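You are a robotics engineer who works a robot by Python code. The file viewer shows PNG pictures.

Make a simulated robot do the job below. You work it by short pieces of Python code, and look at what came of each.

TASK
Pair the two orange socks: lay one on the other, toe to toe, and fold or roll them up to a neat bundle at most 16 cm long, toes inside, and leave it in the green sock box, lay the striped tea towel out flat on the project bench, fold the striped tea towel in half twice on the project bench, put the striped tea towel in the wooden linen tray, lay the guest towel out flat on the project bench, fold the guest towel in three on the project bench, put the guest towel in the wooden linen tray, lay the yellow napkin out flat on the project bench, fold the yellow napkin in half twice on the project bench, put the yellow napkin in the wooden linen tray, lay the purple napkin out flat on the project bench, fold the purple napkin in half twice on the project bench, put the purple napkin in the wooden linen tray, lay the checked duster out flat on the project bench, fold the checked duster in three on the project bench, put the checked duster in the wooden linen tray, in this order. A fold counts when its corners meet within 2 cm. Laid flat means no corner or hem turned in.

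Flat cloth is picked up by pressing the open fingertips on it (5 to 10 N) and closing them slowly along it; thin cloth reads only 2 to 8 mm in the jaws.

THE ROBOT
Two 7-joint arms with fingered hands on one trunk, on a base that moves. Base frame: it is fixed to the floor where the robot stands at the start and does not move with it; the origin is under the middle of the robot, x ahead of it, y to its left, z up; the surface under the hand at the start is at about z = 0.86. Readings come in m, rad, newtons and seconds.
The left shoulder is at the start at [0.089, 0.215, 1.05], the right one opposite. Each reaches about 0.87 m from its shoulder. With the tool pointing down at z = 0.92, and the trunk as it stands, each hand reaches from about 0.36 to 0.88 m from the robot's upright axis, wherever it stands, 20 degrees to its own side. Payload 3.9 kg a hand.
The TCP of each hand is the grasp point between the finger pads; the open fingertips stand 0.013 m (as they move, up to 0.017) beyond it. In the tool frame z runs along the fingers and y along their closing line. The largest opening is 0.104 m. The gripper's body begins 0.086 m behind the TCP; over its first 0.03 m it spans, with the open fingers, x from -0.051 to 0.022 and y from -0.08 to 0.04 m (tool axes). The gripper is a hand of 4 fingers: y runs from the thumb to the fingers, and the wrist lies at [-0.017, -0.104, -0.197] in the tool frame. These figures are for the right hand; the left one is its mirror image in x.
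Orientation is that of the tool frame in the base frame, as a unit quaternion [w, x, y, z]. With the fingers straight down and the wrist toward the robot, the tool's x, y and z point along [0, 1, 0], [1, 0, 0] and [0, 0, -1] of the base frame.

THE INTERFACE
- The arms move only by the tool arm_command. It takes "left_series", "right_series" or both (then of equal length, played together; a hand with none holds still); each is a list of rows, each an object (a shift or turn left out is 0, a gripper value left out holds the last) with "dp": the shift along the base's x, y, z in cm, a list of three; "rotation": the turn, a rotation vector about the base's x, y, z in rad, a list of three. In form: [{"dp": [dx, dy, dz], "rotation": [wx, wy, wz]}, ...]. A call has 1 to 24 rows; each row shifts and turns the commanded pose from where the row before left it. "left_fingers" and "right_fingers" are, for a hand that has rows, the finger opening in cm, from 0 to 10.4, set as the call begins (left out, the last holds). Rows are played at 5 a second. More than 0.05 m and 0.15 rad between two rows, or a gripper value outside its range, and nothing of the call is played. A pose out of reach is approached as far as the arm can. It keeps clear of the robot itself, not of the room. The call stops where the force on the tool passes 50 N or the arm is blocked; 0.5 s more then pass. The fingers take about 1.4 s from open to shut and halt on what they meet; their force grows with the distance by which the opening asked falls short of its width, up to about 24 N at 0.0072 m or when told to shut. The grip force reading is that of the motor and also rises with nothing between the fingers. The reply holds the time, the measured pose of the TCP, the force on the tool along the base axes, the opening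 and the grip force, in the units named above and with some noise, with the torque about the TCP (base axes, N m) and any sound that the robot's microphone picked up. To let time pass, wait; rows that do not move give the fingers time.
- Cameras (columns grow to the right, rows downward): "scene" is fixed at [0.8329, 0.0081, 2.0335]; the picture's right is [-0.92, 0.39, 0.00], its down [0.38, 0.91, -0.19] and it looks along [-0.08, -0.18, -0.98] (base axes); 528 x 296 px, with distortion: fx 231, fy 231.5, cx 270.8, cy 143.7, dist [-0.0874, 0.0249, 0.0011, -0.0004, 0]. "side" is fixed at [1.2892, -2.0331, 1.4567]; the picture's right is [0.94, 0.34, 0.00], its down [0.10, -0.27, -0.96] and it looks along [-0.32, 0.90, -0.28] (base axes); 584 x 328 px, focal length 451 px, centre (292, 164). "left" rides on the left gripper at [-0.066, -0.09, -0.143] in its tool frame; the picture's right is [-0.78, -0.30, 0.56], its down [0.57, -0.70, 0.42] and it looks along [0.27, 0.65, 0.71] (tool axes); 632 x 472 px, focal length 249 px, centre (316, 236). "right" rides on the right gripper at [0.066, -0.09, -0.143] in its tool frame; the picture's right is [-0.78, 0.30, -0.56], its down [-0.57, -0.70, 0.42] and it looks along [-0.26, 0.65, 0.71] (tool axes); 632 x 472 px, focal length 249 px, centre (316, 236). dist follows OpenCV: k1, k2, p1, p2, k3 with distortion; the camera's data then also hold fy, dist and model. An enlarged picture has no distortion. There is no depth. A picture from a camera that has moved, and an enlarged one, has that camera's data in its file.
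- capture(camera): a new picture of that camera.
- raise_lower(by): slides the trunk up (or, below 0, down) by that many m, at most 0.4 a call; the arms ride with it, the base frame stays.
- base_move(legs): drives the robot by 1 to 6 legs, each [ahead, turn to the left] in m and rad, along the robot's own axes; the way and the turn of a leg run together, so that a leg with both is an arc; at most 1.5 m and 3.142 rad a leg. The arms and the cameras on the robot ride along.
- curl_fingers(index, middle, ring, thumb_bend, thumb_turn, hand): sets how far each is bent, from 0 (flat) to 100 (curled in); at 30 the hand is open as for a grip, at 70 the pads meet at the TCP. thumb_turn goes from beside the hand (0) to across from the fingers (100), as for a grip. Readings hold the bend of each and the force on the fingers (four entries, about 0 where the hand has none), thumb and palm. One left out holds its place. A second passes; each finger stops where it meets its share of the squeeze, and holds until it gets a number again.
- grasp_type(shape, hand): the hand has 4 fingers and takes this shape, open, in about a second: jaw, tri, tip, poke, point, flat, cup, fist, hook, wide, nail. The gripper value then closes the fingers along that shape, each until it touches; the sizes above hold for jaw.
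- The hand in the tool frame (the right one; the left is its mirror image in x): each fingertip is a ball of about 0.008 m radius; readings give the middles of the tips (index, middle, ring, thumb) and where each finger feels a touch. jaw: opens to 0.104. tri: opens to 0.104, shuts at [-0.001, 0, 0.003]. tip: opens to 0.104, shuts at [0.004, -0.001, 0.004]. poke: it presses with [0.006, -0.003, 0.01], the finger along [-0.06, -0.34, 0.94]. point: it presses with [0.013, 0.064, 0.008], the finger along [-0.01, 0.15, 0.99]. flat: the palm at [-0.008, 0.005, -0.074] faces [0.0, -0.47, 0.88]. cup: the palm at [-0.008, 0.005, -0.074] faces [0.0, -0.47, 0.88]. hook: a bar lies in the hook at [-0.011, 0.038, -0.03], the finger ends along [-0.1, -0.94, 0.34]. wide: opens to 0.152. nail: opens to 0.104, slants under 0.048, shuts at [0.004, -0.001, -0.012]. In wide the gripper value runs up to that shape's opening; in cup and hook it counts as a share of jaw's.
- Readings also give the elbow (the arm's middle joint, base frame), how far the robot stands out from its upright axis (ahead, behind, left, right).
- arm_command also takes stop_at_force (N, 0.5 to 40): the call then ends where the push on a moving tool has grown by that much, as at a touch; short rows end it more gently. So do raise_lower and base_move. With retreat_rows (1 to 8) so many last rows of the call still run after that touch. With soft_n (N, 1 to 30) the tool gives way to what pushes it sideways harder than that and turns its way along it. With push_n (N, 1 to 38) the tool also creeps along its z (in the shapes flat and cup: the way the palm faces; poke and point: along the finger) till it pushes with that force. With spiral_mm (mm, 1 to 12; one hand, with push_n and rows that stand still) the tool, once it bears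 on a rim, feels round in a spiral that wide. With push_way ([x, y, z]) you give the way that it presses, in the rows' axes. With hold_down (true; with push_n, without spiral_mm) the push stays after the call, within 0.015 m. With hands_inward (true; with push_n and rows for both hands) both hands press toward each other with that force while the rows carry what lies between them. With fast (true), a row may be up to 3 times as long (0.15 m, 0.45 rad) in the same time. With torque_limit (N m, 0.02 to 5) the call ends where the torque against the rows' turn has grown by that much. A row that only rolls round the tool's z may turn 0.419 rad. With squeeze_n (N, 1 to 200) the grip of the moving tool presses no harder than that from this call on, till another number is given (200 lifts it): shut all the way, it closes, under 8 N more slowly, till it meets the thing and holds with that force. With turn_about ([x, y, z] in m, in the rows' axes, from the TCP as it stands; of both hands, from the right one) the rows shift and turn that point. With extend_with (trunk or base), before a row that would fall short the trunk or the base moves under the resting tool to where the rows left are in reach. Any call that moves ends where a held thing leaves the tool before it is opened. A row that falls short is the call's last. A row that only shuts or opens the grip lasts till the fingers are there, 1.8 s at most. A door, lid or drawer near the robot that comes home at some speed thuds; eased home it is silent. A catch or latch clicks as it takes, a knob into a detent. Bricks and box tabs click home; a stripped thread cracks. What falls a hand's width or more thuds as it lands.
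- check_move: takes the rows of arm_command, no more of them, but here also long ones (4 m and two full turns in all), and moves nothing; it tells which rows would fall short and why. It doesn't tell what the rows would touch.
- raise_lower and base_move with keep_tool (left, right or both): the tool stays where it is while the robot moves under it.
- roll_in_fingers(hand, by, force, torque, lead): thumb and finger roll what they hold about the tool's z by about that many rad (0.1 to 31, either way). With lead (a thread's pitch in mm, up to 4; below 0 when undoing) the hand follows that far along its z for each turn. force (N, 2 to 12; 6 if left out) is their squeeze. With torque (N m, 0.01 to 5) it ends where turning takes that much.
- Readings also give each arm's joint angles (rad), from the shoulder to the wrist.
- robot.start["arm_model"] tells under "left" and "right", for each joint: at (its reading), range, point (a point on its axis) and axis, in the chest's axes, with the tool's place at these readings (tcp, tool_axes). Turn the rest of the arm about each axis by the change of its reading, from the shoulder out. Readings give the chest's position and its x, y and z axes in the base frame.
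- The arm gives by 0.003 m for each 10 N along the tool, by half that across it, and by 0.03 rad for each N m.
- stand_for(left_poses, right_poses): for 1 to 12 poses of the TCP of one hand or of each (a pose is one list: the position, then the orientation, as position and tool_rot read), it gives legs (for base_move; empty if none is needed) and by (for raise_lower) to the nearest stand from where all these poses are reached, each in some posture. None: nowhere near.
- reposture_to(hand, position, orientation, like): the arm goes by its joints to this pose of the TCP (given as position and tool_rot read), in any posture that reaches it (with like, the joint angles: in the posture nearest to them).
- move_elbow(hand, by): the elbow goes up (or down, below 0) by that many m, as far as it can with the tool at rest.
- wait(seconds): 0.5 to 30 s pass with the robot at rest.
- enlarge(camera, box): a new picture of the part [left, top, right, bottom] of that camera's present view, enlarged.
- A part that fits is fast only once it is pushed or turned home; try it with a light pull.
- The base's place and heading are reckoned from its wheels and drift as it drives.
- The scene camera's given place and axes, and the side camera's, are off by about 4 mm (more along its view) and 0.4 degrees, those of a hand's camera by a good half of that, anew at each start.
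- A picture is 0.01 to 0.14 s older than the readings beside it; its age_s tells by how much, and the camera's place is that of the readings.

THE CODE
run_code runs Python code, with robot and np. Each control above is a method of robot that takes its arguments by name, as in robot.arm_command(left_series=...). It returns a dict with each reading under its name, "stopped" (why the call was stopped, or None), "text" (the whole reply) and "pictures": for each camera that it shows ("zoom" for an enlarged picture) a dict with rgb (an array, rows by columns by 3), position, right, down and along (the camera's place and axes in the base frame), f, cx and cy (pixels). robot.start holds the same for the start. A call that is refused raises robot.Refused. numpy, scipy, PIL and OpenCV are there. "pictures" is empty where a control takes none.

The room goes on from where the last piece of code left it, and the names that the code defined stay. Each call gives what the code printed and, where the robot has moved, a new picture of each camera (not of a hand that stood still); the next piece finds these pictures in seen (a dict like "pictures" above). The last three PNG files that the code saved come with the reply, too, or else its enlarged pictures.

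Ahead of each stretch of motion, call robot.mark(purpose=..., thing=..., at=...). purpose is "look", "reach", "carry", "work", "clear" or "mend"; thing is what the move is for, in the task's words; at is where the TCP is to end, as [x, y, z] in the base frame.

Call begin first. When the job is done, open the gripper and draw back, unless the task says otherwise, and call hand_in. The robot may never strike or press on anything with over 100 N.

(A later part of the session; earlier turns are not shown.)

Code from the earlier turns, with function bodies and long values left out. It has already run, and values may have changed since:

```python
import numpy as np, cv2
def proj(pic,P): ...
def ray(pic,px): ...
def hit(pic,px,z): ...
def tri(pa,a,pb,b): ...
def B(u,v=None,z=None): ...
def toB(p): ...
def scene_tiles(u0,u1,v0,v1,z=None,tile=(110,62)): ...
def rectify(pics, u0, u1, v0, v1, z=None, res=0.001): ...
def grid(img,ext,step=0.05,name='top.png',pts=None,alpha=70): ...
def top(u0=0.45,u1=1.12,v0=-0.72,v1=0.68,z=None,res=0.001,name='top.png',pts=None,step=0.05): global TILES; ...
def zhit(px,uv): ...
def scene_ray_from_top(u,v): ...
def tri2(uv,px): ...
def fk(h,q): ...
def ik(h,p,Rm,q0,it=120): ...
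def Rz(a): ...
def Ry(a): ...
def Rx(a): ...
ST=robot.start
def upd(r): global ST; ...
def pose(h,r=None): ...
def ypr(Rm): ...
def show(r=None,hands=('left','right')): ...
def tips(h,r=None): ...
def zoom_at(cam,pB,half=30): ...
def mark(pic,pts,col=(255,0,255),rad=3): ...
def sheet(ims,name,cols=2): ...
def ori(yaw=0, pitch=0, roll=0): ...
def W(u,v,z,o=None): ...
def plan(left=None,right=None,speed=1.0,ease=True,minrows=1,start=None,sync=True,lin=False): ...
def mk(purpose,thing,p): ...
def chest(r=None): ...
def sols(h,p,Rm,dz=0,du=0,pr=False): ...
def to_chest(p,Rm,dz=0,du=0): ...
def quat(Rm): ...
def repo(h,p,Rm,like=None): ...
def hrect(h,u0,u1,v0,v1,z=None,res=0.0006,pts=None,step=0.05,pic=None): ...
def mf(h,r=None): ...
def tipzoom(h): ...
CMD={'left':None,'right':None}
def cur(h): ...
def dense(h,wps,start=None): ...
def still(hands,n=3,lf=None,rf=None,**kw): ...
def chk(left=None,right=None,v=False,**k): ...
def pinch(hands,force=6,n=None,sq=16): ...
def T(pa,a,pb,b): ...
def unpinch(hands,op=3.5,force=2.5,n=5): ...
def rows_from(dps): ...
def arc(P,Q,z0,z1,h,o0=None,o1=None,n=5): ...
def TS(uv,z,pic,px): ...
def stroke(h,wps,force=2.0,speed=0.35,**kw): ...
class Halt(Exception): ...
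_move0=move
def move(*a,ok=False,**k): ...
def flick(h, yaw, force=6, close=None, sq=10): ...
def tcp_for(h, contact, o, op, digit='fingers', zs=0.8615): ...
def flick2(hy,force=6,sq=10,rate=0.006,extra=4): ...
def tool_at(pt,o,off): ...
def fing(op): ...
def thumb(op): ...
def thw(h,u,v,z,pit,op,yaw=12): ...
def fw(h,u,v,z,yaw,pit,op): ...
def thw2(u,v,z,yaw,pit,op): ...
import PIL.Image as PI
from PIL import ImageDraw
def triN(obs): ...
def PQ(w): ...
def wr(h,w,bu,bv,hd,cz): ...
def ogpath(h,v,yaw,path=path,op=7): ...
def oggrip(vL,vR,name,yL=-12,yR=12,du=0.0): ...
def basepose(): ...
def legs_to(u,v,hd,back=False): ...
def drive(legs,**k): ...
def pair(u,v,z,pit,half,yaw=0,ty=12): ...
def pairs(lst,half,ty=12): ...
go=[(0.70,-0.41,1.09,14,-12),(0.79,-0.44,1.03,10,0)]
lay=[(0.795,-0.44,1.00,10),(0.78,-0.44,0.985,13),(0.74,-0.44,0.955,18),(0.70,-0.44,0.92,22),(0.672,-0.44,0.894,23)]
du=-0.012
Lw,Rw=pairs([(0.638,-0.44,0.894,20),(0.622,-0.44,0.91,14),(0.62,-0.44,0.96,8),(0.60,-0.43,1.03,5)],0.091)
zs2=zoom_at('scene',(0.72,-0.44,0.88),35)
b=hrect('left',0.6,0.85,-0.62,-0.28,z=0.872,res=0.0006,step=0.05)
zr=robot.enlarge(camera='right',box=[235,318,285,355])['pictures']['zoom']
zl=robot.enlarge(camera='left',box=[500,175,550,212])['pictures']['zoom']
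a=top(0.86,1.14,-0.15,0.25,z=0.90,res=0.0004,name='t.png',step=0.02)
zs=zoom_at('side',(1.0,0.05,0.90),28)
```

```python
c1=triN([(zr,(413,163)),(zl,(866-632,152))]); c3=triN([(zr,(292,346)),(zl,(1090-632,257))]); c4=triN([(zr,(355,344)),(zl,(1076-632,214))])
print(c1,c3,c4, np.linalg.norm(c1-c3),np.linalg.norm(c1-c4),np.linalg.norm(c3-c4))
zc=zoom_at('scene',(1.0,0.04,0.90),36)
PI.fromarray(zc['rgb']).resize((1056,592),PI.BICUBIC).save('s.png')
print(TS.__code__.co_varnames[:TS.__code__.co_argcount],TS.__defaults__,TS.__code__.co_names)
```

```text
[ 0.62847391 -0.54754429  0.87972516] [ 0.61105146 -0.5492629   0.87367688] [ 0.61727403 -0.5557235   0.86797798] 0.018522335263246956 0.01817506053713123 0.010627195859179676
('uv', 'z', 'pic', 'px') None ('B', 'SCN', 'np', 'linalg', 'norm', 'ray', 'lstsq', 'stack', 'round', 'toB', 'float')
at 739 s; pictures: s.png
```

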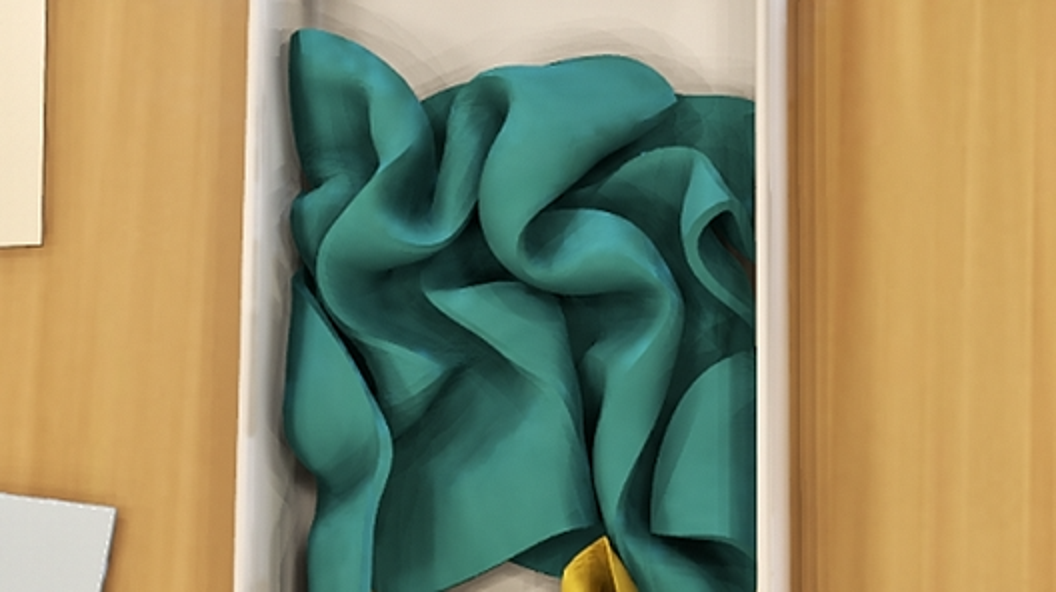

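```python
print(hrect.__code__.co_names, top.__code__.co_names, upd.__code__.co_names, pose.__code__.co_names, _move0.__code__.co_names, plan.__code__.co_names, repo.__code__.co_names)
lg=legs_to(0.175,0.05,0,back=True); print(lg)
mk('reach','guest towel',(0.74,-0.11,1.03))
drive(lg)
show()
a=hrect('right',0.45,1.12,-0.35,0.35,z=0.86,res=0.0012,step=0.05); b=hrect('left',0.45,1.12,-0.35,0.35,z=0.86,res=0.0012,step=0.05)
sheet([a,b],'z.png')
```

```text
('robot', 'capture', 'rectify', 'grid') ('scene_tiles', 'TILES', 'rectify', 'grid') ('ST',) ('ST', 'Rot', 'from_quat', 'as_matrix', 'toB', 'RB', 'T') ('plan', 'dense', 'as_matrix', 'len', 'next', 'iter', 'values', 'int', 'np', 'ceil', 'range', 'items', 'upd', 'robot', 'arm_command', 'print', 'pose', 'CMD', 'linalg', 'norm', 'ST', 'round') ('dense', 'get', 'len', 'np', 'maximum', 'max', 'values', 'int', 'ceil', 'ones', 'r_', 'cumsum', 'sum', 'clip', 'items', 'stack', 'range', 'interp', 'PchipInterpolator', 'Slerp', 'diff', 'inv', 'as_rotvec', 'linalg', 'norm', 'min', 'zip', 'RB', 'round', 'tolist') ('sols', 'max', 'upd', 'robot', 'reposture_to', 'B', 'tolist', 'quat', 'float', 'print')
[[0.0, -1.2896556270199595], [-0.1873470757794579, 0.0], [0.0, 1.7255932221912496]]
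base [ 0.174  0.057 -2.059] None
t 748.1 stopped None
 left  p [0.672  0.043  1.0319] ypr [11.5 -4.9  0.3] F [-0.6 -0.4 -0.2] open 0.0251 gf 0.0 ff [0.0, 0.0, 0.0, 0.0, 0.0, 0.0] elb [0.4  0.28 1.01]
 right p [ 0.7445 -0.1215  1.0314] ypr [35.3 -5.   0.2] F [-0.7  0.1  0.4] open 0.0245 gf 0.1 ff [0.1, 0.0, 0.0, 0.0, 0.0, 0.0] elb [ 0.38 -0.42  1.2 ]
at 748 s; pictures: scene, right, left, side, z.png
```

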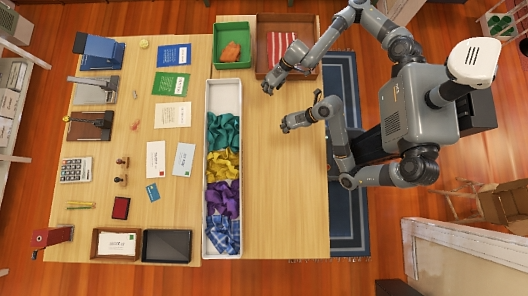

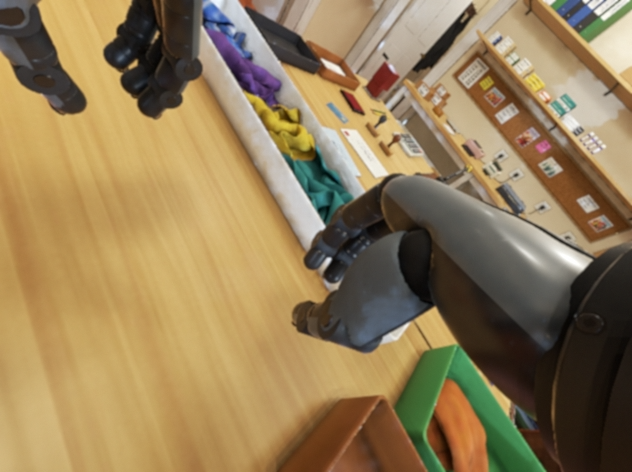

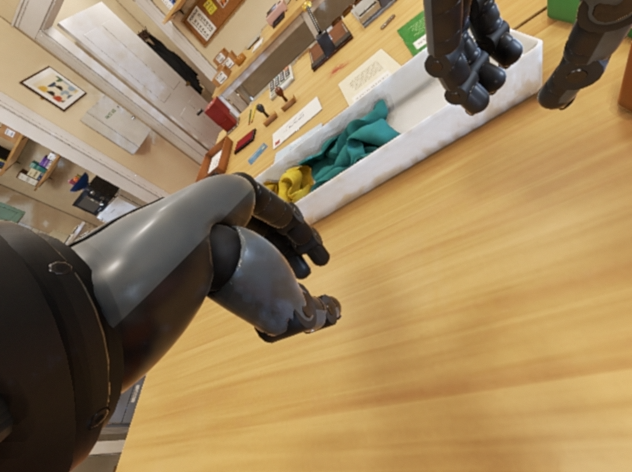

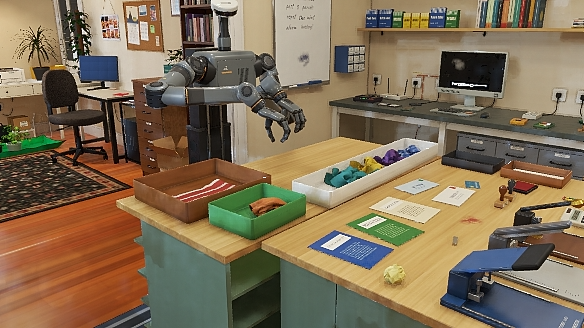

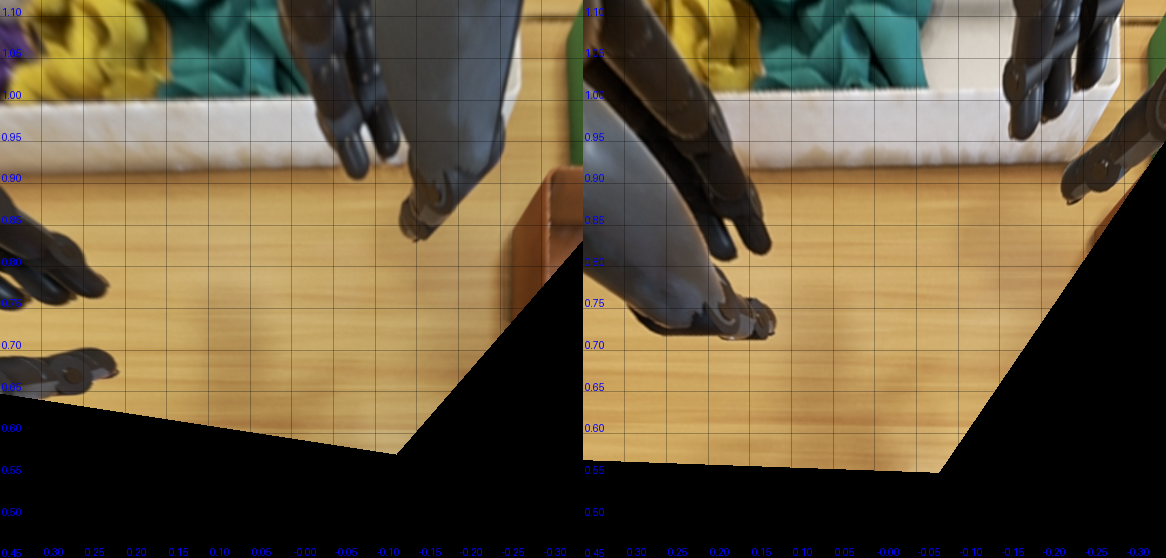

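```python
import copy
from scipy.spatial.transform import Rotation as Rot
if 'ROB0' not in globals(): ROB0=robot
DR={'R':np.eye(3),'t':np.zeros(3),'th':0.0}   # true_base = R @ reckoned + t
def _fixpic(p):
    p=dict(p); p['position']=DR['R']@np.array(p['position'])+DR['t']
    for k in ('right','down','along'): p[k]=DR['R']@np.array(p[k])
    return p
def _fix(r,cam=None):
    if not isinstance(r,dict): return r
    r=dict(r)
    for k in ('left_position','right_position','left_elbow','right_elbow','chest position'):
        if k in r: r[k]=(DR['R']@np.array(r[k])+DR['t']).tolist()
    for k in ('left_tool_rot','right_tool_rot'):
        if k in r:
            q=r[k]; q2=(Rot.from_matrix(DR['R'])*Rot.from_quat([q[1],q[2],q[3],q[0]])).as_quat(); r[k]=[q2[3],q2[0],q2[1],q2[2]]
    if 'chest axes' in r: r['chest axes']=[(DR['R']@np.array(a)).tolist() for a in r['chest axes']]
    k='robot x, y, heading'
    if k in r:
        p=DR['R']@np.array([r[k][0],r[k][1],0])+DR['t']; r[k]=[p[0],p[1],r[k][2]+DR['th']]
    if r.get('pictures'):
        r['pictures']={n:(_fixpic(p) if (n in('left','right') or (n=='zoom' and cam in('left','right'))) else p) for n,p in r['pictures'].items()}
    return r
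class Proxy:
    def __getattr__(s,n):
        a=getattr(ROB0,n)
        if not callable(a) or n=='Refused': return a
        def g(*x,**k):
            if n=='reposture_to':
                k['position']=(DR['R'].T@(np.array(k['position'])-DR['t'])).tolist()
                q=k['orientation']; q2=(Rot.from_matrix(DR['R'].T)*Rot.from_quat([q[1],q[2],q[3],q[0]])).as_quat(); k['orientation']=[float(q2[3]),float(q2[0]),float(q2[1]),float(q2[2])]
            return _fix(a(*x,**k),k.get('camera'))
        return g
robot=Proxy()
def drift(du,dv,dth=0.0,about=None):
    """true = shown + (du,dv), turned by dth deg about bench point"""
    c=B(*(about if about is not None else (0.7,0,0))); Rr=Rot.from_euler('z',dth,degrees=True).as_matrix(); d=B(du,dv,0)-B(0,0,0)
    t=c-Rr@c+d
    old=copy.deepcopy(DR); DR.update(R=Rr,t=t,th=np.radians(dth)); s=_fix({k:v for k,v in ST.items() if k!='pictures'}); ST.update(s)
    DR.update(R=Rr@old['R'],t=Rr@old['t']+t,th=old['th']+np.radians(dth)); CMD['left']=CMD['right']=None
def tipsheet(name='z.png'):
    ims=[]
    for h in ('left','right'):
        tp=tips(h)
        for cam,half in (('scene',14),('side',14)):
            z=zoom_at(cam,tp.mean(0),half); im=PI.fromarray(z['rgb']).copy(); d=ImageDraw.Draw(im)
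            for t in tp:
                q,dep=proj(z,B(*t)); r=0.008*z['f']/float(dep); d.ellipse([q[0]-r,q[1]-r,q[0]+r,q[1]+r],outline=(255,0,255))
            q0=proj(z,B(*tp[3]))[0]
            for dv_,col in (((0.01,0,0),(255,0,0)),((0,0.01,0),(0,255,0))):
                q1=proj(z,B(*(tp[3]+dv_)))[0]; d.line([q0[0],q0[1],q1[0],q1[1]],fill=col)
            ims.append(im)
    sheet(ims,name)
tipsheet()
```

```text
at 748 s; pictures: z.png
```

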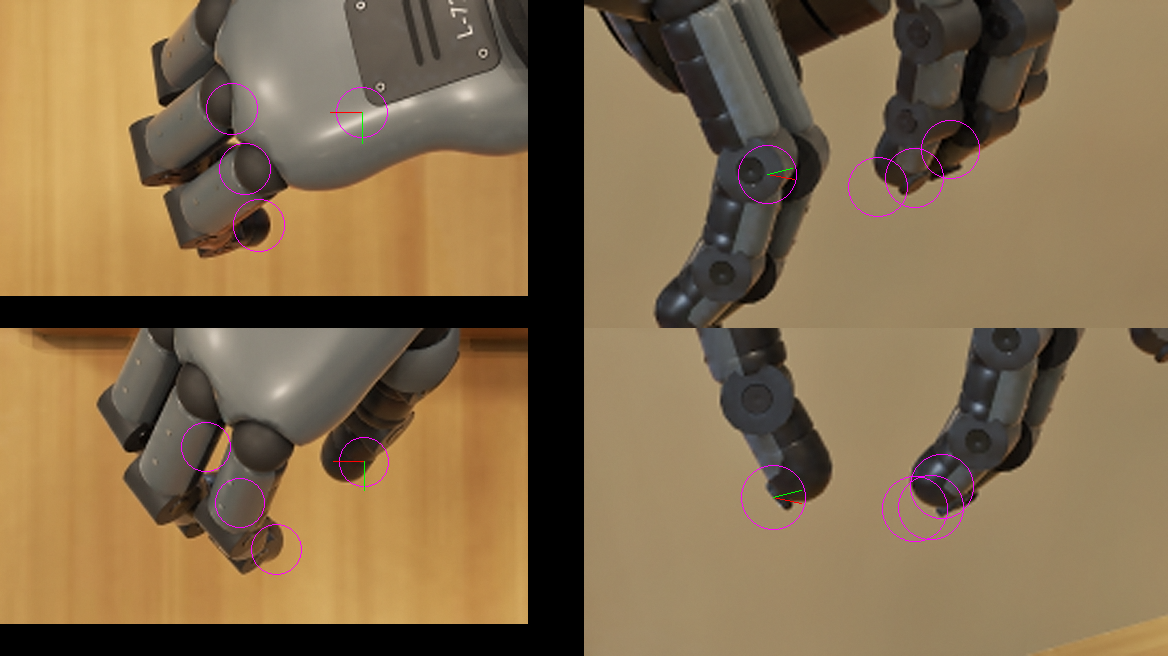

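```python
drift(0.005,-0.001)
Lw=[W(0.92,0.17,1.03,ori(-12,18))]; Rw=[W(0.92,-0.09,1.03,ori(12,18))]
chk(Lw,Rw)
mk('reach','guest towel',(0.92,-0.09,1.03))
move(Lw,Rw,speed=0.8,lf=4,rf=4)
r=robot.raise_lower(by=-0.14,keep_tool='both'); upd(r); CMD['left']=CMD['right']=None
show(); print(ST['chest position'])
pl=robot.capture(camera='left')['pictures']['left']; pr=robot.capture(camera='right')['pictures']['right']
def zbox(h,pic,pts,pad=10):
    q=np.array([proj(pic,B(*p))[0] for p in pts]); lo=np.maximum(q.min(0)-pad,0); hi=np.minimum(q.max(0)+pad,[631,471])
    return robot.enlarge(camera=h,box=[int(lo[0]),int(lo[1]),int(hi[0]),int(hi[1])])['pictures']['zoom']
pts=[(u,v,0.9) for u in (0.95,1.09) for v in (-0.06,0.15)]
zl=zbox('left',pl,pts); zr=zbox('right',pr,pts)
sheet([PI.fromarray(zl['rgb']),PI.fromarray(zr['rgb'])],'z.png')
```

```text
OFF left [-0.0053  0.0029  0.0041] 
OFF right [-0.0051  0.0002  0.0051] 
t 752.6 stopped None
 left  p [0.9152 0.1723 1.0335] ypr [-12.  -18.    0.1] F [ 0.3 -0.2 -0.2] open 0.04 gf 0.1 ff [0.1, 0.0, 0.0, 0.1, 0.0, 0.0] elb [0.51 0.37 1.  ]
 right p [ 0.9158 -0.0902  1.0351] ypr [ 12.1 -18.2  -0.3] F [-0.1 -0.7  0.2] open 0.0395 gf 0.1 ff [0.1, 0.0, 0.0, 0.0, 0.0, 0.1] elb [ 0.49 -0.33  1.06]
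[0.1825, -0.0195, 1.1299]
at 753 s; pictures: scene, right, left, side, z.png
```

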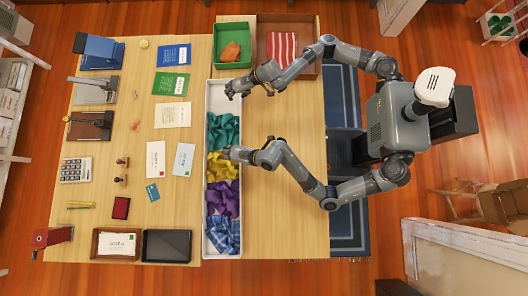

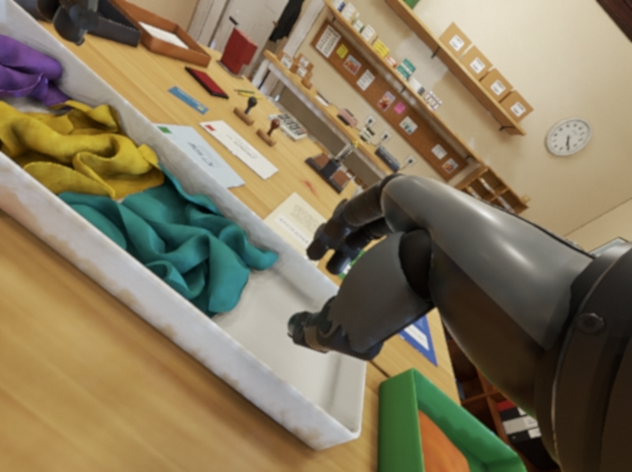

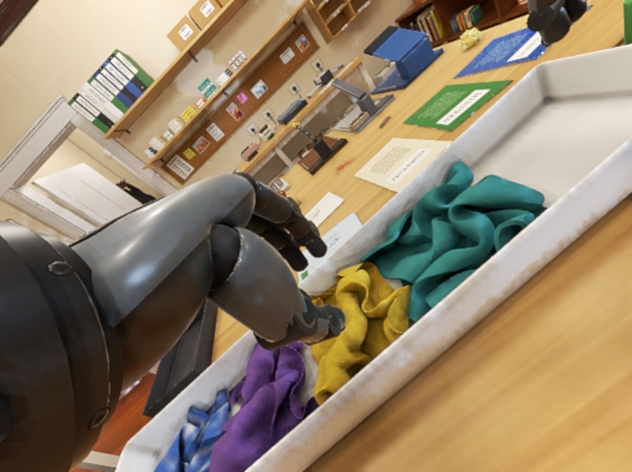

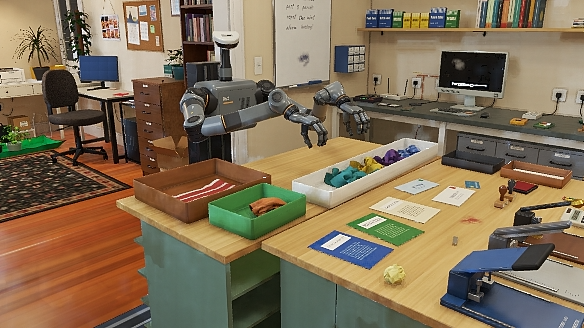

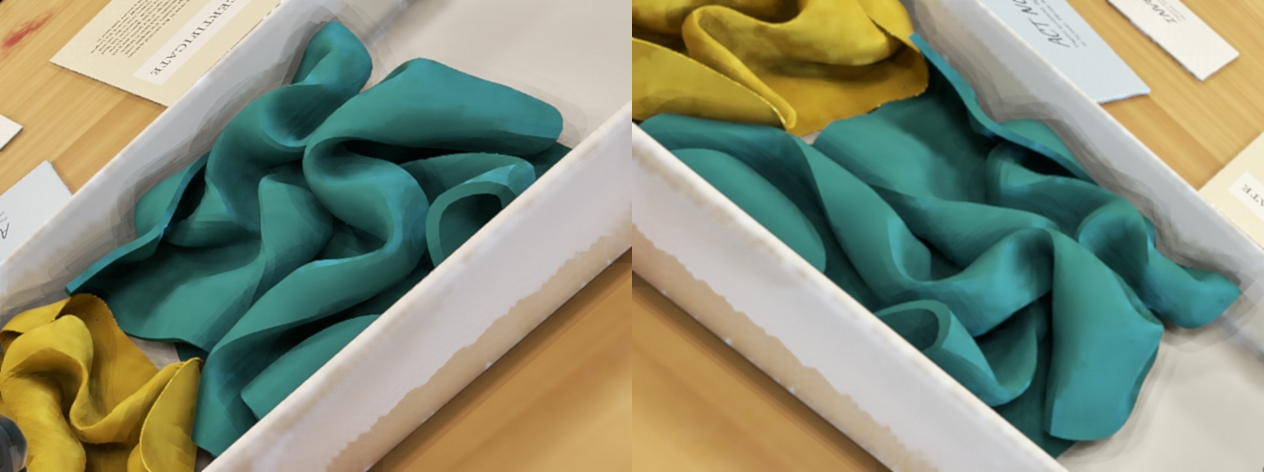

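```python
print('far-left',triN([(zl,(72,289)),(zr,(914-632,35))]), 'edge',triN([(zl,(165,229)),(zr,(975-632,108))]),'far-right',triN([(zl,(335,20)),(zr,(1242-632,290))]))
pts=[(u,v,z) for u in (1.03,1.09) for v in (-0.06,0.02) for z in (0.87,0.91)]
a=zbox('left',pl,pts,3); b=zbox('right',pr,pts,3); c=zoom_at('scene',(1.06,-0.02,0.89),14)
pts=[(u,v,z) for u in (1.03,1.09) for v in (0.06,0.15) for z in (0.88,0.92)]
d=zbox('right',pr,pts,3)
sheet([PI.fromarray(x['rgb']) for x in (a,b,c,d)],'z.png')
```

```text
far-left [1.04709759 0.13830202 0.91382576] edge [1.02765689 0.08556527 0.92077183] far-right [ 1.08210763 -0.06544542  0.9038906 ]
at 753 s; pictures: z.png
```

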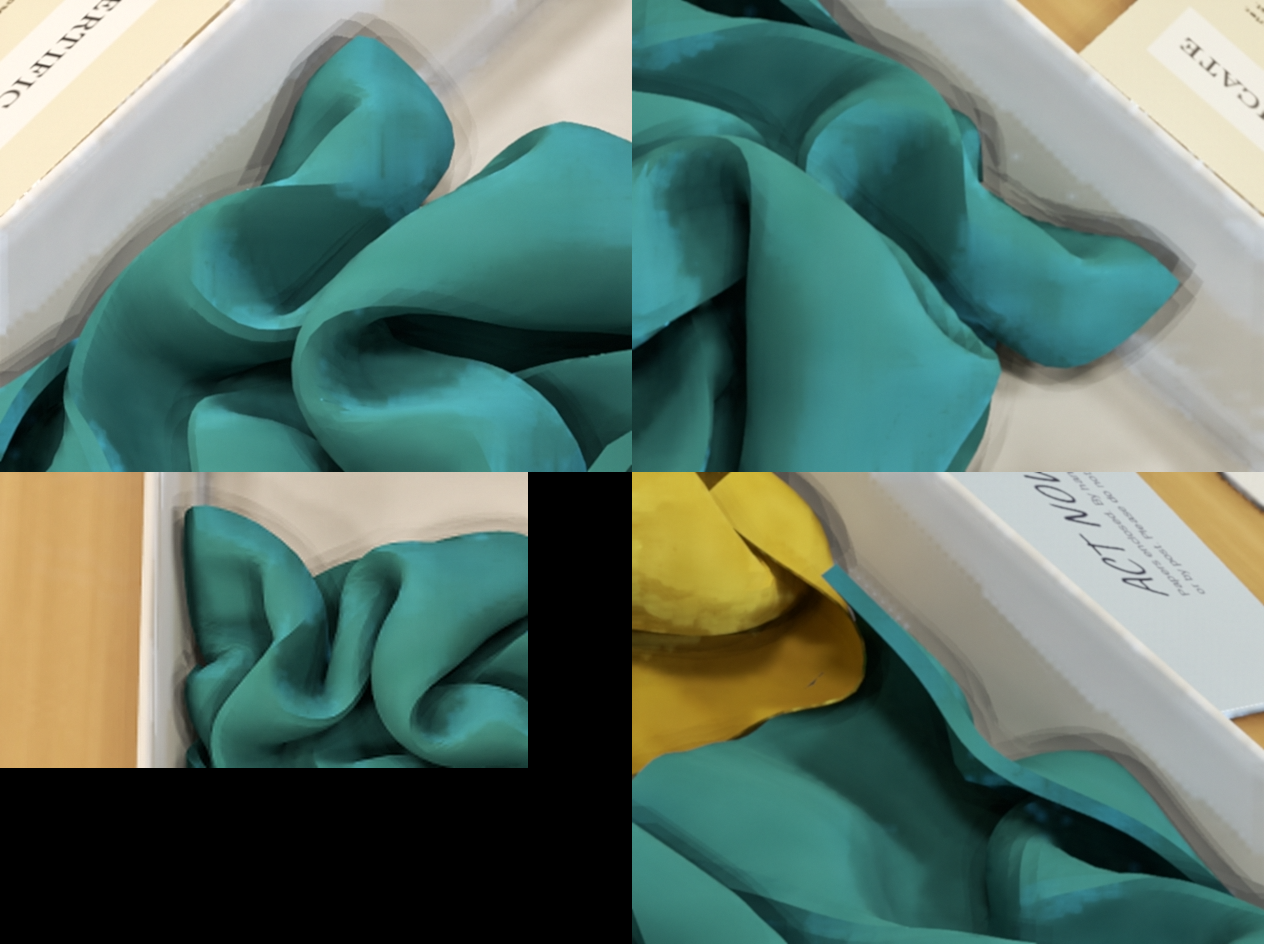

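```python
o=ori(-14,30)
tgt=np.array([1.049,0.116,0.904]); ax=o[:,2]
Lw=[W(*(tgt-0.085*ax+np.array([-0.008,0,0.005])),o),W(*(tgt-0.035*ax+np.array([-0.003,0,0])),o)]
chk(Lw+[W(*tgt,o)],None)
mk('reach','guest towel',tgt)
move(Lw,None,speed=0.6,lf=3.4)
show(); print(tips('left'))
pl=robot.capture(camera='left')['pictures']['left']
a=zbox('left',pl,[tgt+np.array(d) for d in ((0.04,0.04,0.04),(-0.04,-0.04,-0.03),(0.04,-0.04,0.04),(-0.04,0.04,-0.03))],3)
b=zbox('right',pr,[tgt+np.array(d) for d in ((0.04,0.04,0.06),(-0.04,-0.04,-0.03),(0.04,-0.04,0.06),(-0.04,0.04,-0.03))],3)
c=zoom_at('side',tgt+np.array([0,0,0.02]),16)
sheet([PI.fromarray(x['rgb']) for x in (a,b,c)],'z.png')
```

```text
t 754.5 stopped None
 left  p [1.0277 0.1198 0.9325] ypr [-14.1 -30.1  -0. ] F [ 0.6 -0.7  0.1] open 0.0359 gf 0.0 ff [0.0, 0.0, 0.0, 0.0, 0.1, 0.1] elb [0.52 0.3  0.99]
 right p [ 0.9152 -0.0898  1.0355] ypr [ 12.1 -18.2  -0.3] F [-0.3 -0.8  0.7] open 0.0395 gf 0.2 ff [0.1, 0.0, 0.0, 0.0, 0.1, 0.1] elb [ 0.49 -0.33  1.06]
[[1.04811752 0.10566216 0.94153375]
 [1.05441658 0.12459758 0.94135591]
 [1.05610301 0.14541513 0.94490917]
 [1.00682166 0.12491814 0.91783165]]
at 754 s; pictures: scene, left, side, z.png
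```

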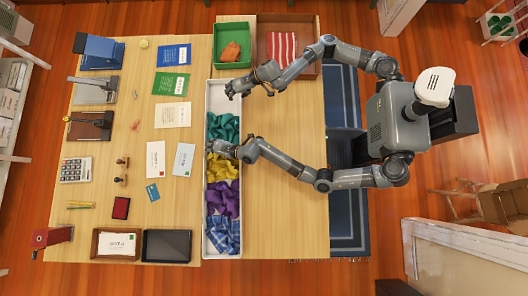

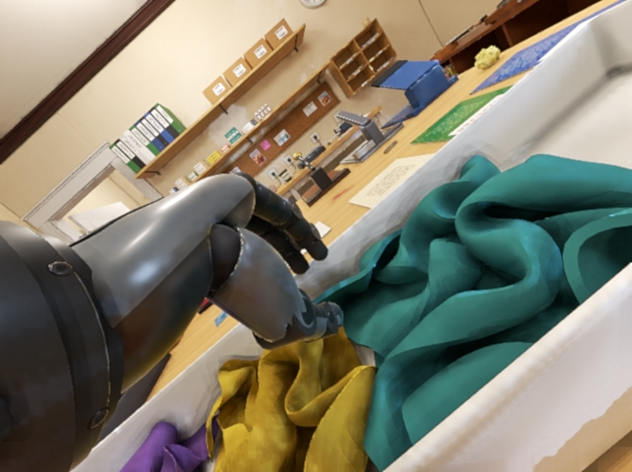

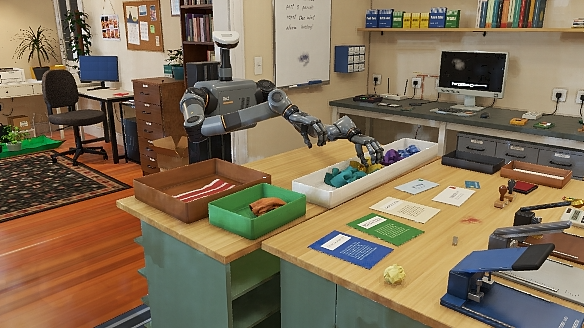

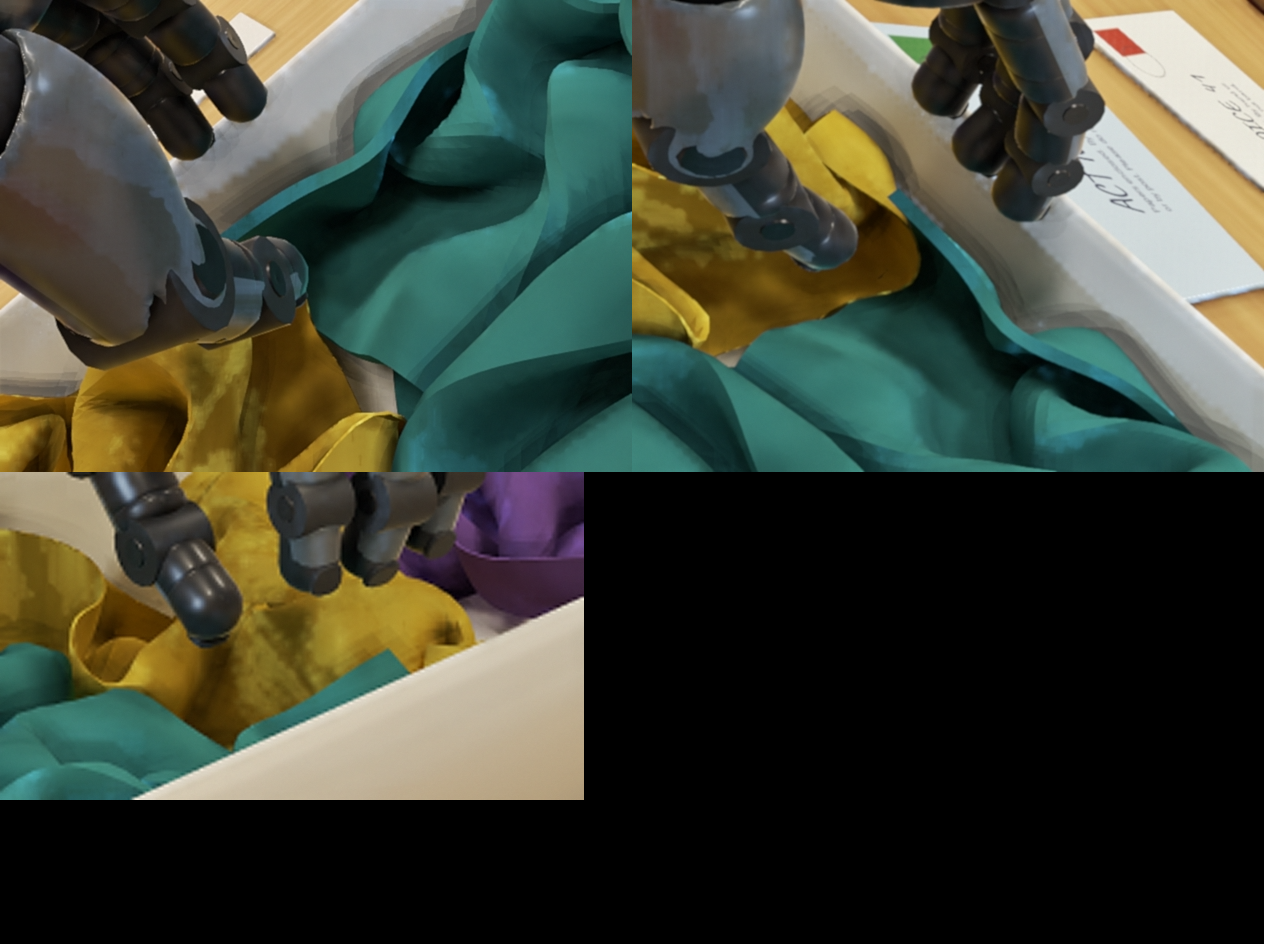

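```python
tgt=np.array([1.048,0.111,0.904])
move([W(*tgt,o)],None,speed=0.4,stop_at_force=4,ok=True)
show(['left'])
still(['left'],4,lf=0,squeeze_n=18)
show(['left'])
mk('carry','guest towel',(1.0,0.10,1.02))
CMD['left']=None
move([W(1.035,0.108,0.94,o),W(1.01,0.10,1.0,ori(-14,25))],None,speed=0.5,stop_at_force=3,ok=True)
show(['left'])
pr=robot.capture(camera='right')['pictures']['right']
b=zbox('right',pr,[(u,v,z) for u in (0.95,1.09) for v in (-0.06,0.15) for z in (0.88,1.0)],3)
c=zoom_at('side',(1.0,0.06,0.94),32)
sheet([PI.fromarray(x['rgb']) for x in (b,c)],'z.png')
```

```text
Traceback (most recent call last):
  File "code187", line 3, in <module>
    show(['left'])
    ~~~~^^^^^^^^^^
  File "code6", line 14, in show
    print('t',r['time'],'stopped',r['stopped'])
              ~^^^^^^^^
TypeError: list indices must be integers or slices, not str
at 756 s; pictures: scene, left, side
```

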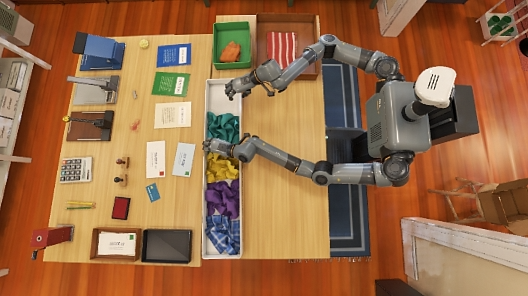

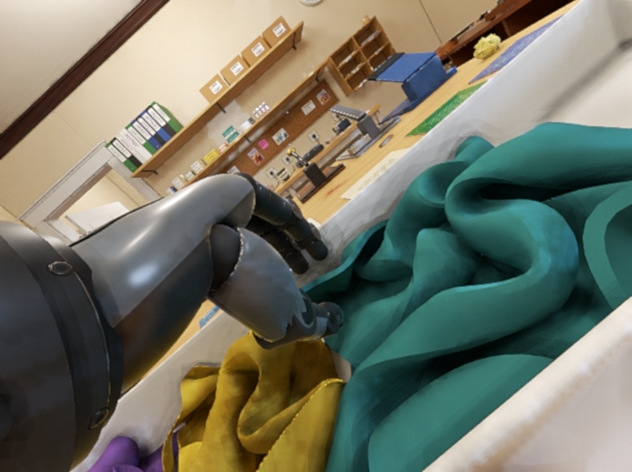

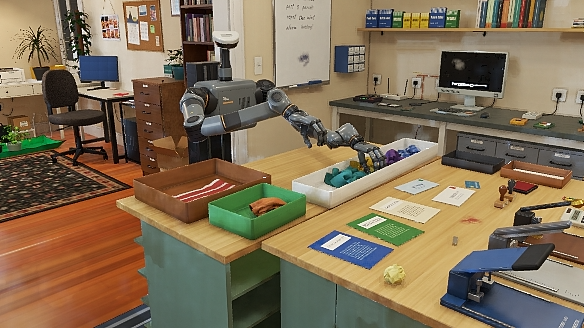

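```python
show(hands=['left']); print(type(robot))
still(['left'],4,lf=0,squeeze_n=18)
show(hands=['left'])
mk('carry','guest towel',(1.01,0.10,1.0))
CMD['left']=None
move([W(1.035,0.108,0.94,o),W(1.01,0.10,1.0,ori(-14,25))],None,speed=0.5,stop_at_force=3,ok=True)
show(hands=['left'])
pr=robot.capture(camera='right')['pictures']['right']
b=zbox('right',pr,[(u,v,z) for u in (0.95,1.09) for v in (-0.06,0.15) for z in (0.88,1.0)],3)
c=zoom_at('side',(1.0,0.06,0.94),32)
sheet([PI.fromarray(x['rgb']) for x in (b,c)],'z.png')
```

```text
t 756.4 stopped None
 left  p [1.0493 0.1105 0.9055] ypr [-14.  -30.3  -0.1] F [-2.7  0.2  1.9] open 0.0359 gf 0.0 ff [0.1, 1.7, 1.1, 0.0, 0.1, 0.0] elb [0.53 0.26 1.01]
<class '__main__.Robot'>
t 759.2 stopped None
 left  p [1.0503 0.1098 0.9041] ypr [-14.1 -30.   -0.1] F [ 0.  -0.3  0.8] open 0.0 gf 17.4 ff [0.1, 0.0, 0.0, 0.0, 0.0, 0.1] elb [0.53 0.26 1.01]
t 763.9 stopped None
 left  p [1.0071 0.101  1.0006] ypr [-13.8 -25.1   0.2] F [ 0.4 -0.3 -0.3] open 0.0 gf 18.1 ff [0.1, 0.0, 0.1, 0.1, 0.0, 0.1] elb [0.53 0.29 1.02]
at 764 s; pictures: scene, left, side, z.png
```

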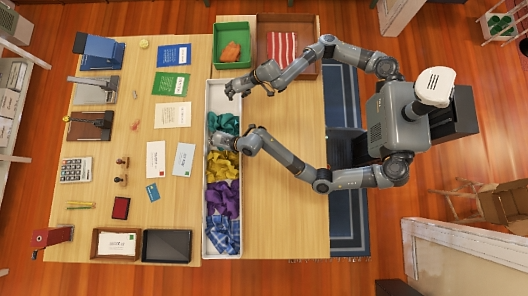

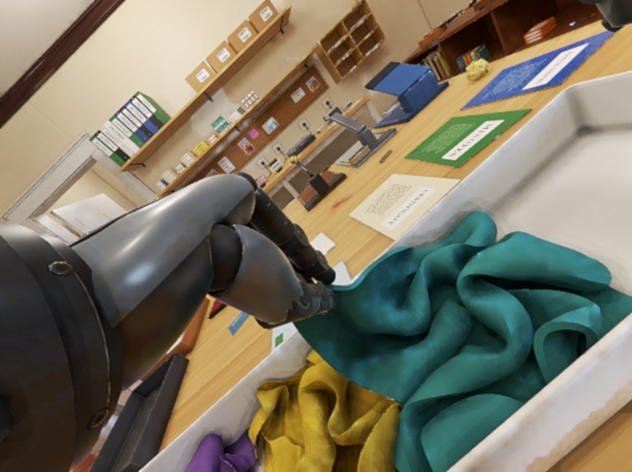

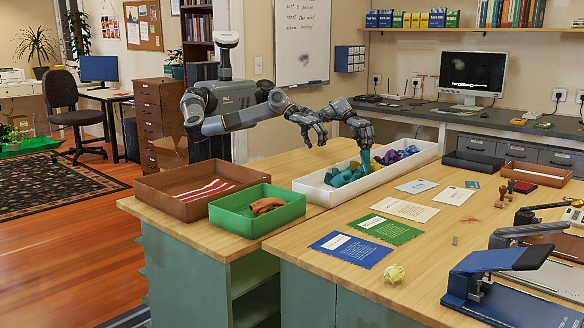

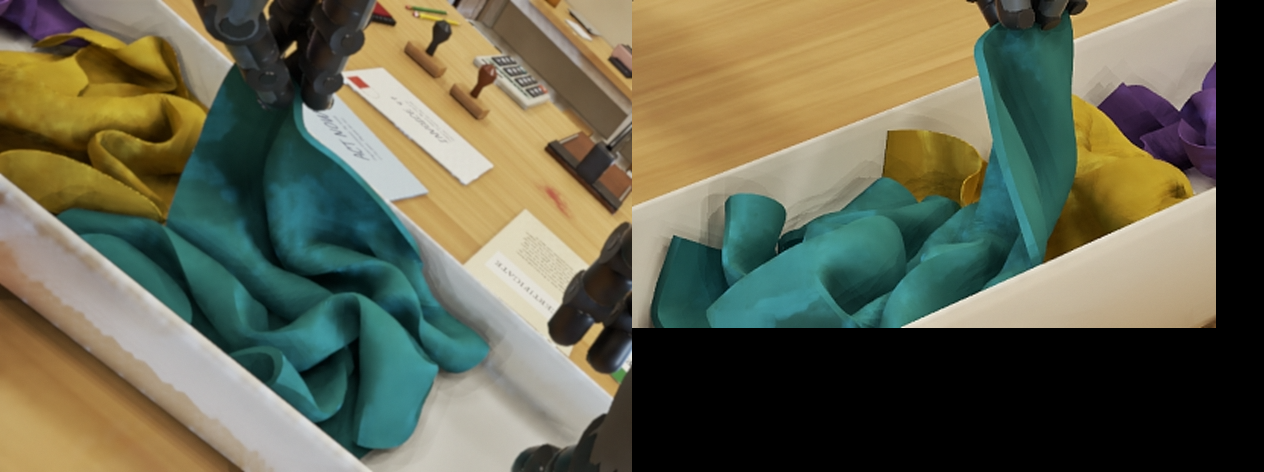

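```python
def init():
    global robot,ROB0
    if not isinstance(robot,Proxy): ROB0=robot; robot=Proxy()
init()
ST.update(_fix({k:v for k,v in ST.items() if k!='pictures'})); CMD['left']=CMD['right']=None
mk('carry','guest towel',(0.96,0.09,1.22))
r=robot.raise_lower(by=0.14); upd(r); CMD['left']=CMD['right']=None
show()
if np.linalg.norm(mf('left'))<2.5:
    Lw=[W(0.96,0.09,1.22,ori(-14,25))]; Rw=[W(0.84,-0.14,1.12,ori(12,18))]
    chk(Lw,Rw); move(Lw,Rw,speed=0.5); show()
pr=robot.capture(camera='right')['pictures']['right']
b=zbox('right',pr,[(u,v,z) for u in (0.93,1.05) for v in (-0.04,0.15) for z in (0.88,1.22)],3)
c=zoom_at('side',(0.98,0.06,1.04),75)
sheet([PI.fromarray(x['rgb']) for x in (b,c)],'z.png')
```

```text
t 766.3 stopped None
 left  p [1.0122 0.1011 1.1402] ypr [-13.9 -25.    0.3] F [ 0.2 -0.8 -0.3] open 0.0 gf 18.4 ff [0.0, 0.0, 0.0, 0.0, 0.0, 0.1] elb [0.54 0.3  1.16]
 right p [ 0.9192 -0.092   1.174 ] ypr [ 12.1 -18.1  -0.4] F [0.2 0.1 0.2] open 0.0395 gf 0.0 ff [0.0, 0.1, 0.0, 0.0, 0.0, 0.0] elb [ 0.49 -0.33  1.21]
t 768.7 stopped None
 left  p [0.9601 0.0903 1.2209] ypr [-13.9 -25.1  -0.2] F [ 0.3  0.1 -0.3] open 0.0 gf 17.8 ff [0.0, 0.1, 0.0, 0.0, 0.0, 0.1] elb [0.54 0.31 1.16]
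 right p [ 0.8415 -0.137   1.1221] ypr [ 12.  -17.8   0. ] F [-0.1 -0.  -0.6] open 0.0395 gf 0.1 ff [0.0, 0.1, 0.0, 0.1, 0.0, 0.1] elb [ 0.42 -0.39  1.17]
at 769 s; pictures: scene, right, left, side, z.png
```

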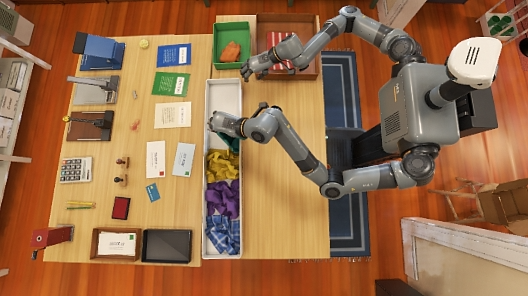

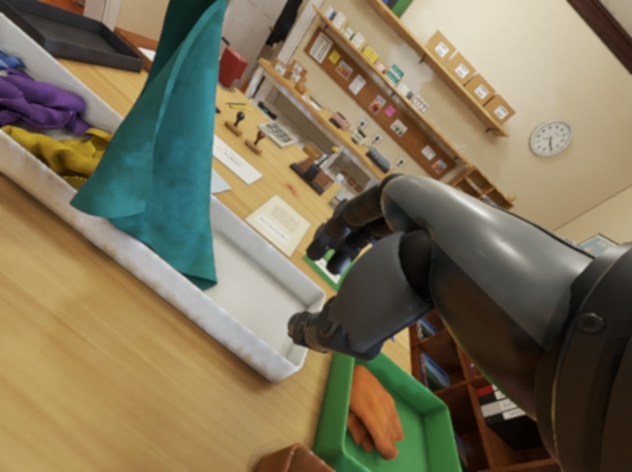

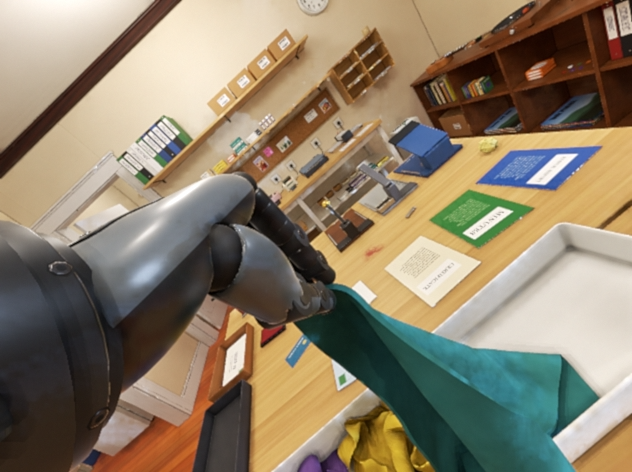

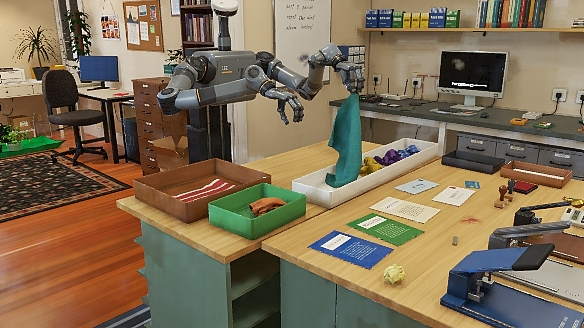

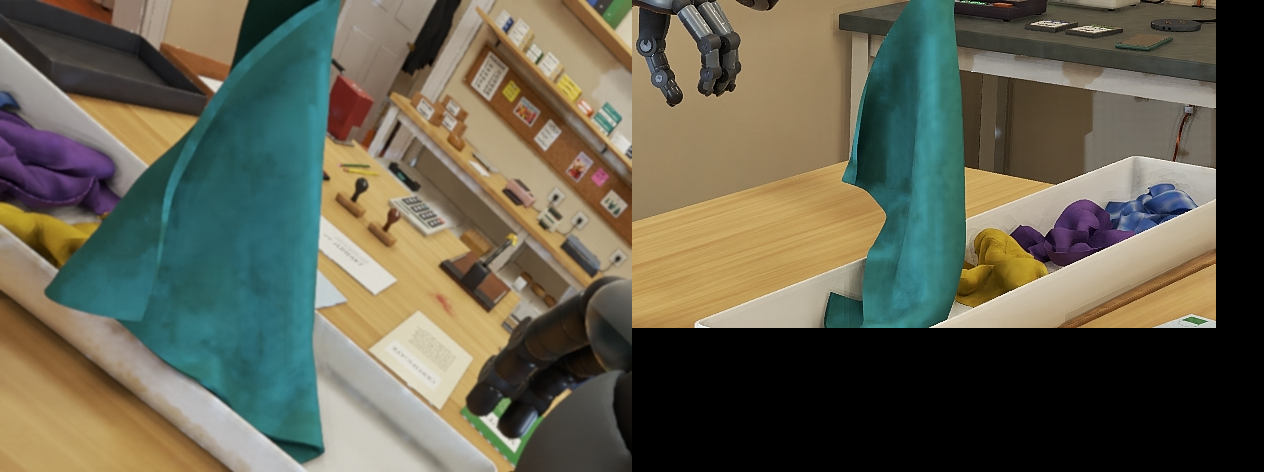

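```python
init()
zb=b; zs=c
print(triN([(zb,(140,320)),(zs,(843-632,182))]), T(zb,(140,320),zs,(843-632,182)), T(zb,(46,292),zs,(843-632,182)))
a=robot.enlarge(camera='right',box=[50,0,250,230])['pictures']['zoom']
pl=robot.capture(camera='left')['pictures']['left']
d=robot.enlarge(camera='left',box=[290,260,630,471])['pictures']['zoom']
c=zoom_at('side',(0.93,0.06,1.07),60)
c2=zoom_at('side',(0.93,0.06,1.0),25)
e=zoom_at('scene',(0.97,0.05,0.98),45)
sheet([PI.fromarray(x['rgb']) for x in (a,d,c,c2,e)],'z.png')
```

```text
[0.8732939  0.059582   1.00339045] (array([0.873, 0.06 , 1.003]), np.float64(0.0034)) (array([0.85 , 0.095, 0.996]), np.float64(0.0044))
at 774 s; pictures: z.png
```

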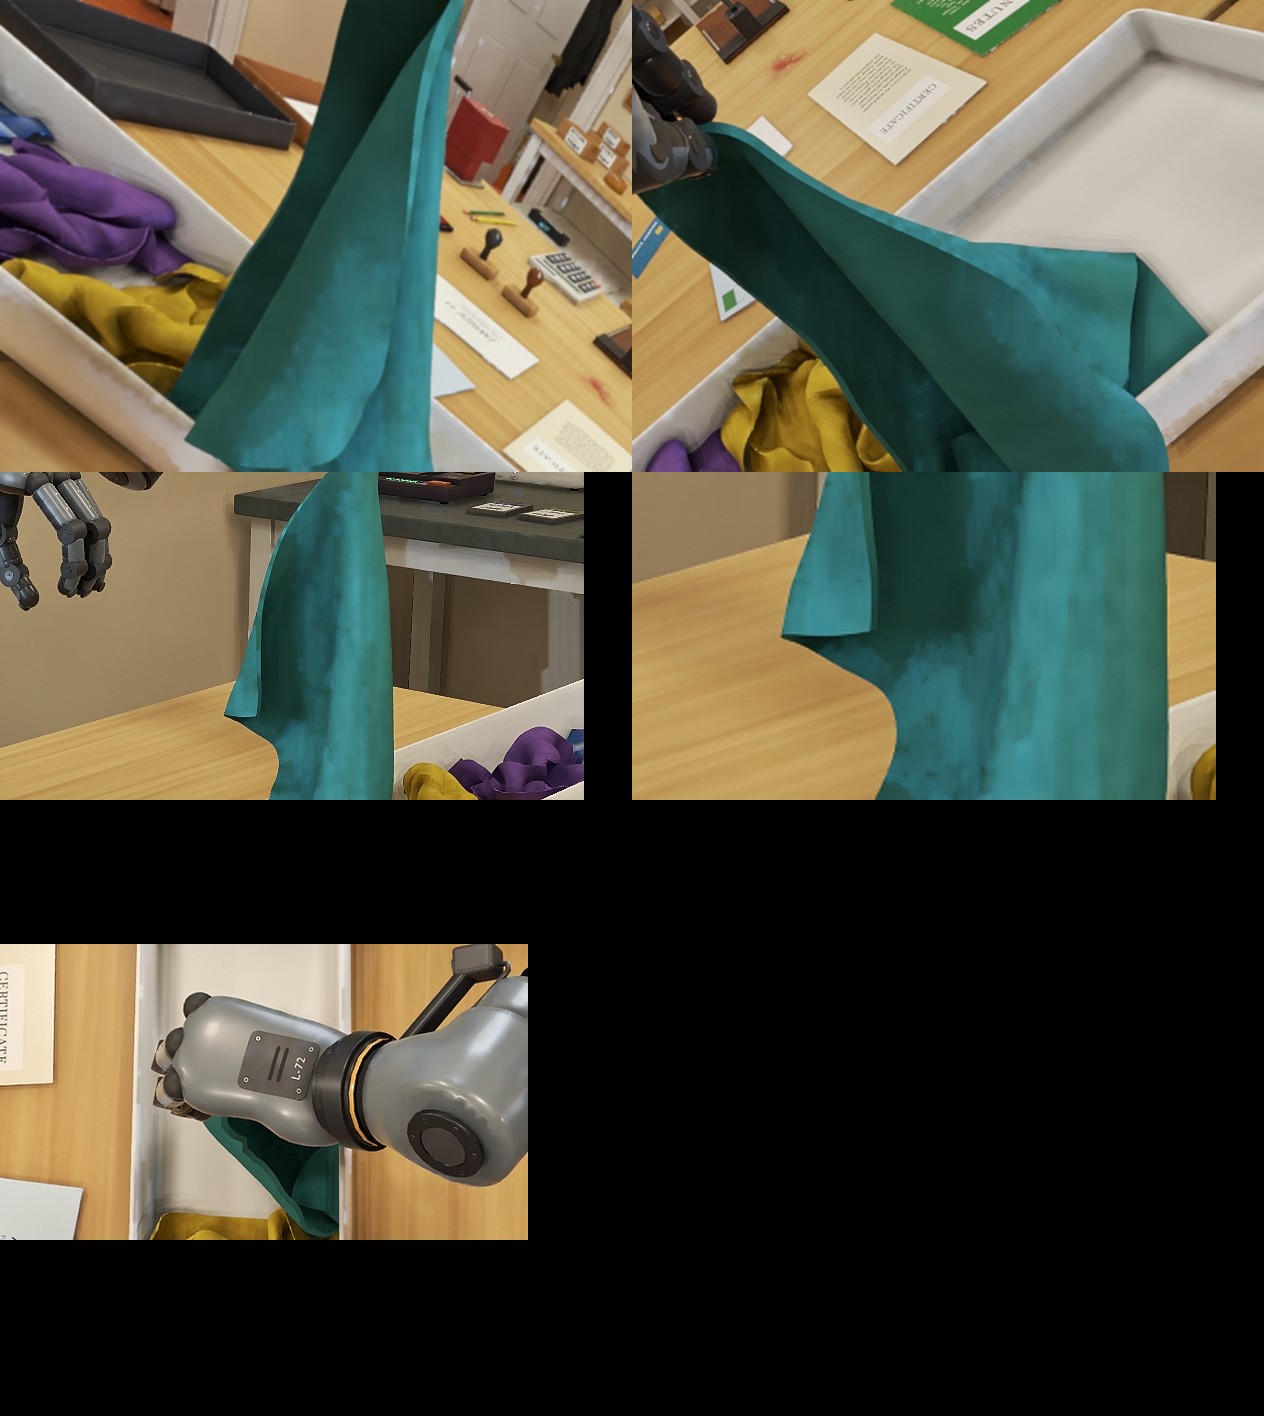

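```python
init()
a=robot.enlarge(camera='right',box=[60,90,240,250])['pictures']['zoom']
c2=zoom_at('side',(0.91,0.06,1.03),30)
d=robot.enlarge(camera='left',box=[420,340,600,471])['pictures']['zoom']
sheet([PI.fromarray(x['rgb']) for x in (a,c2,d)],'z.png')
```

```text
at 778 s; pictures: z.png
```

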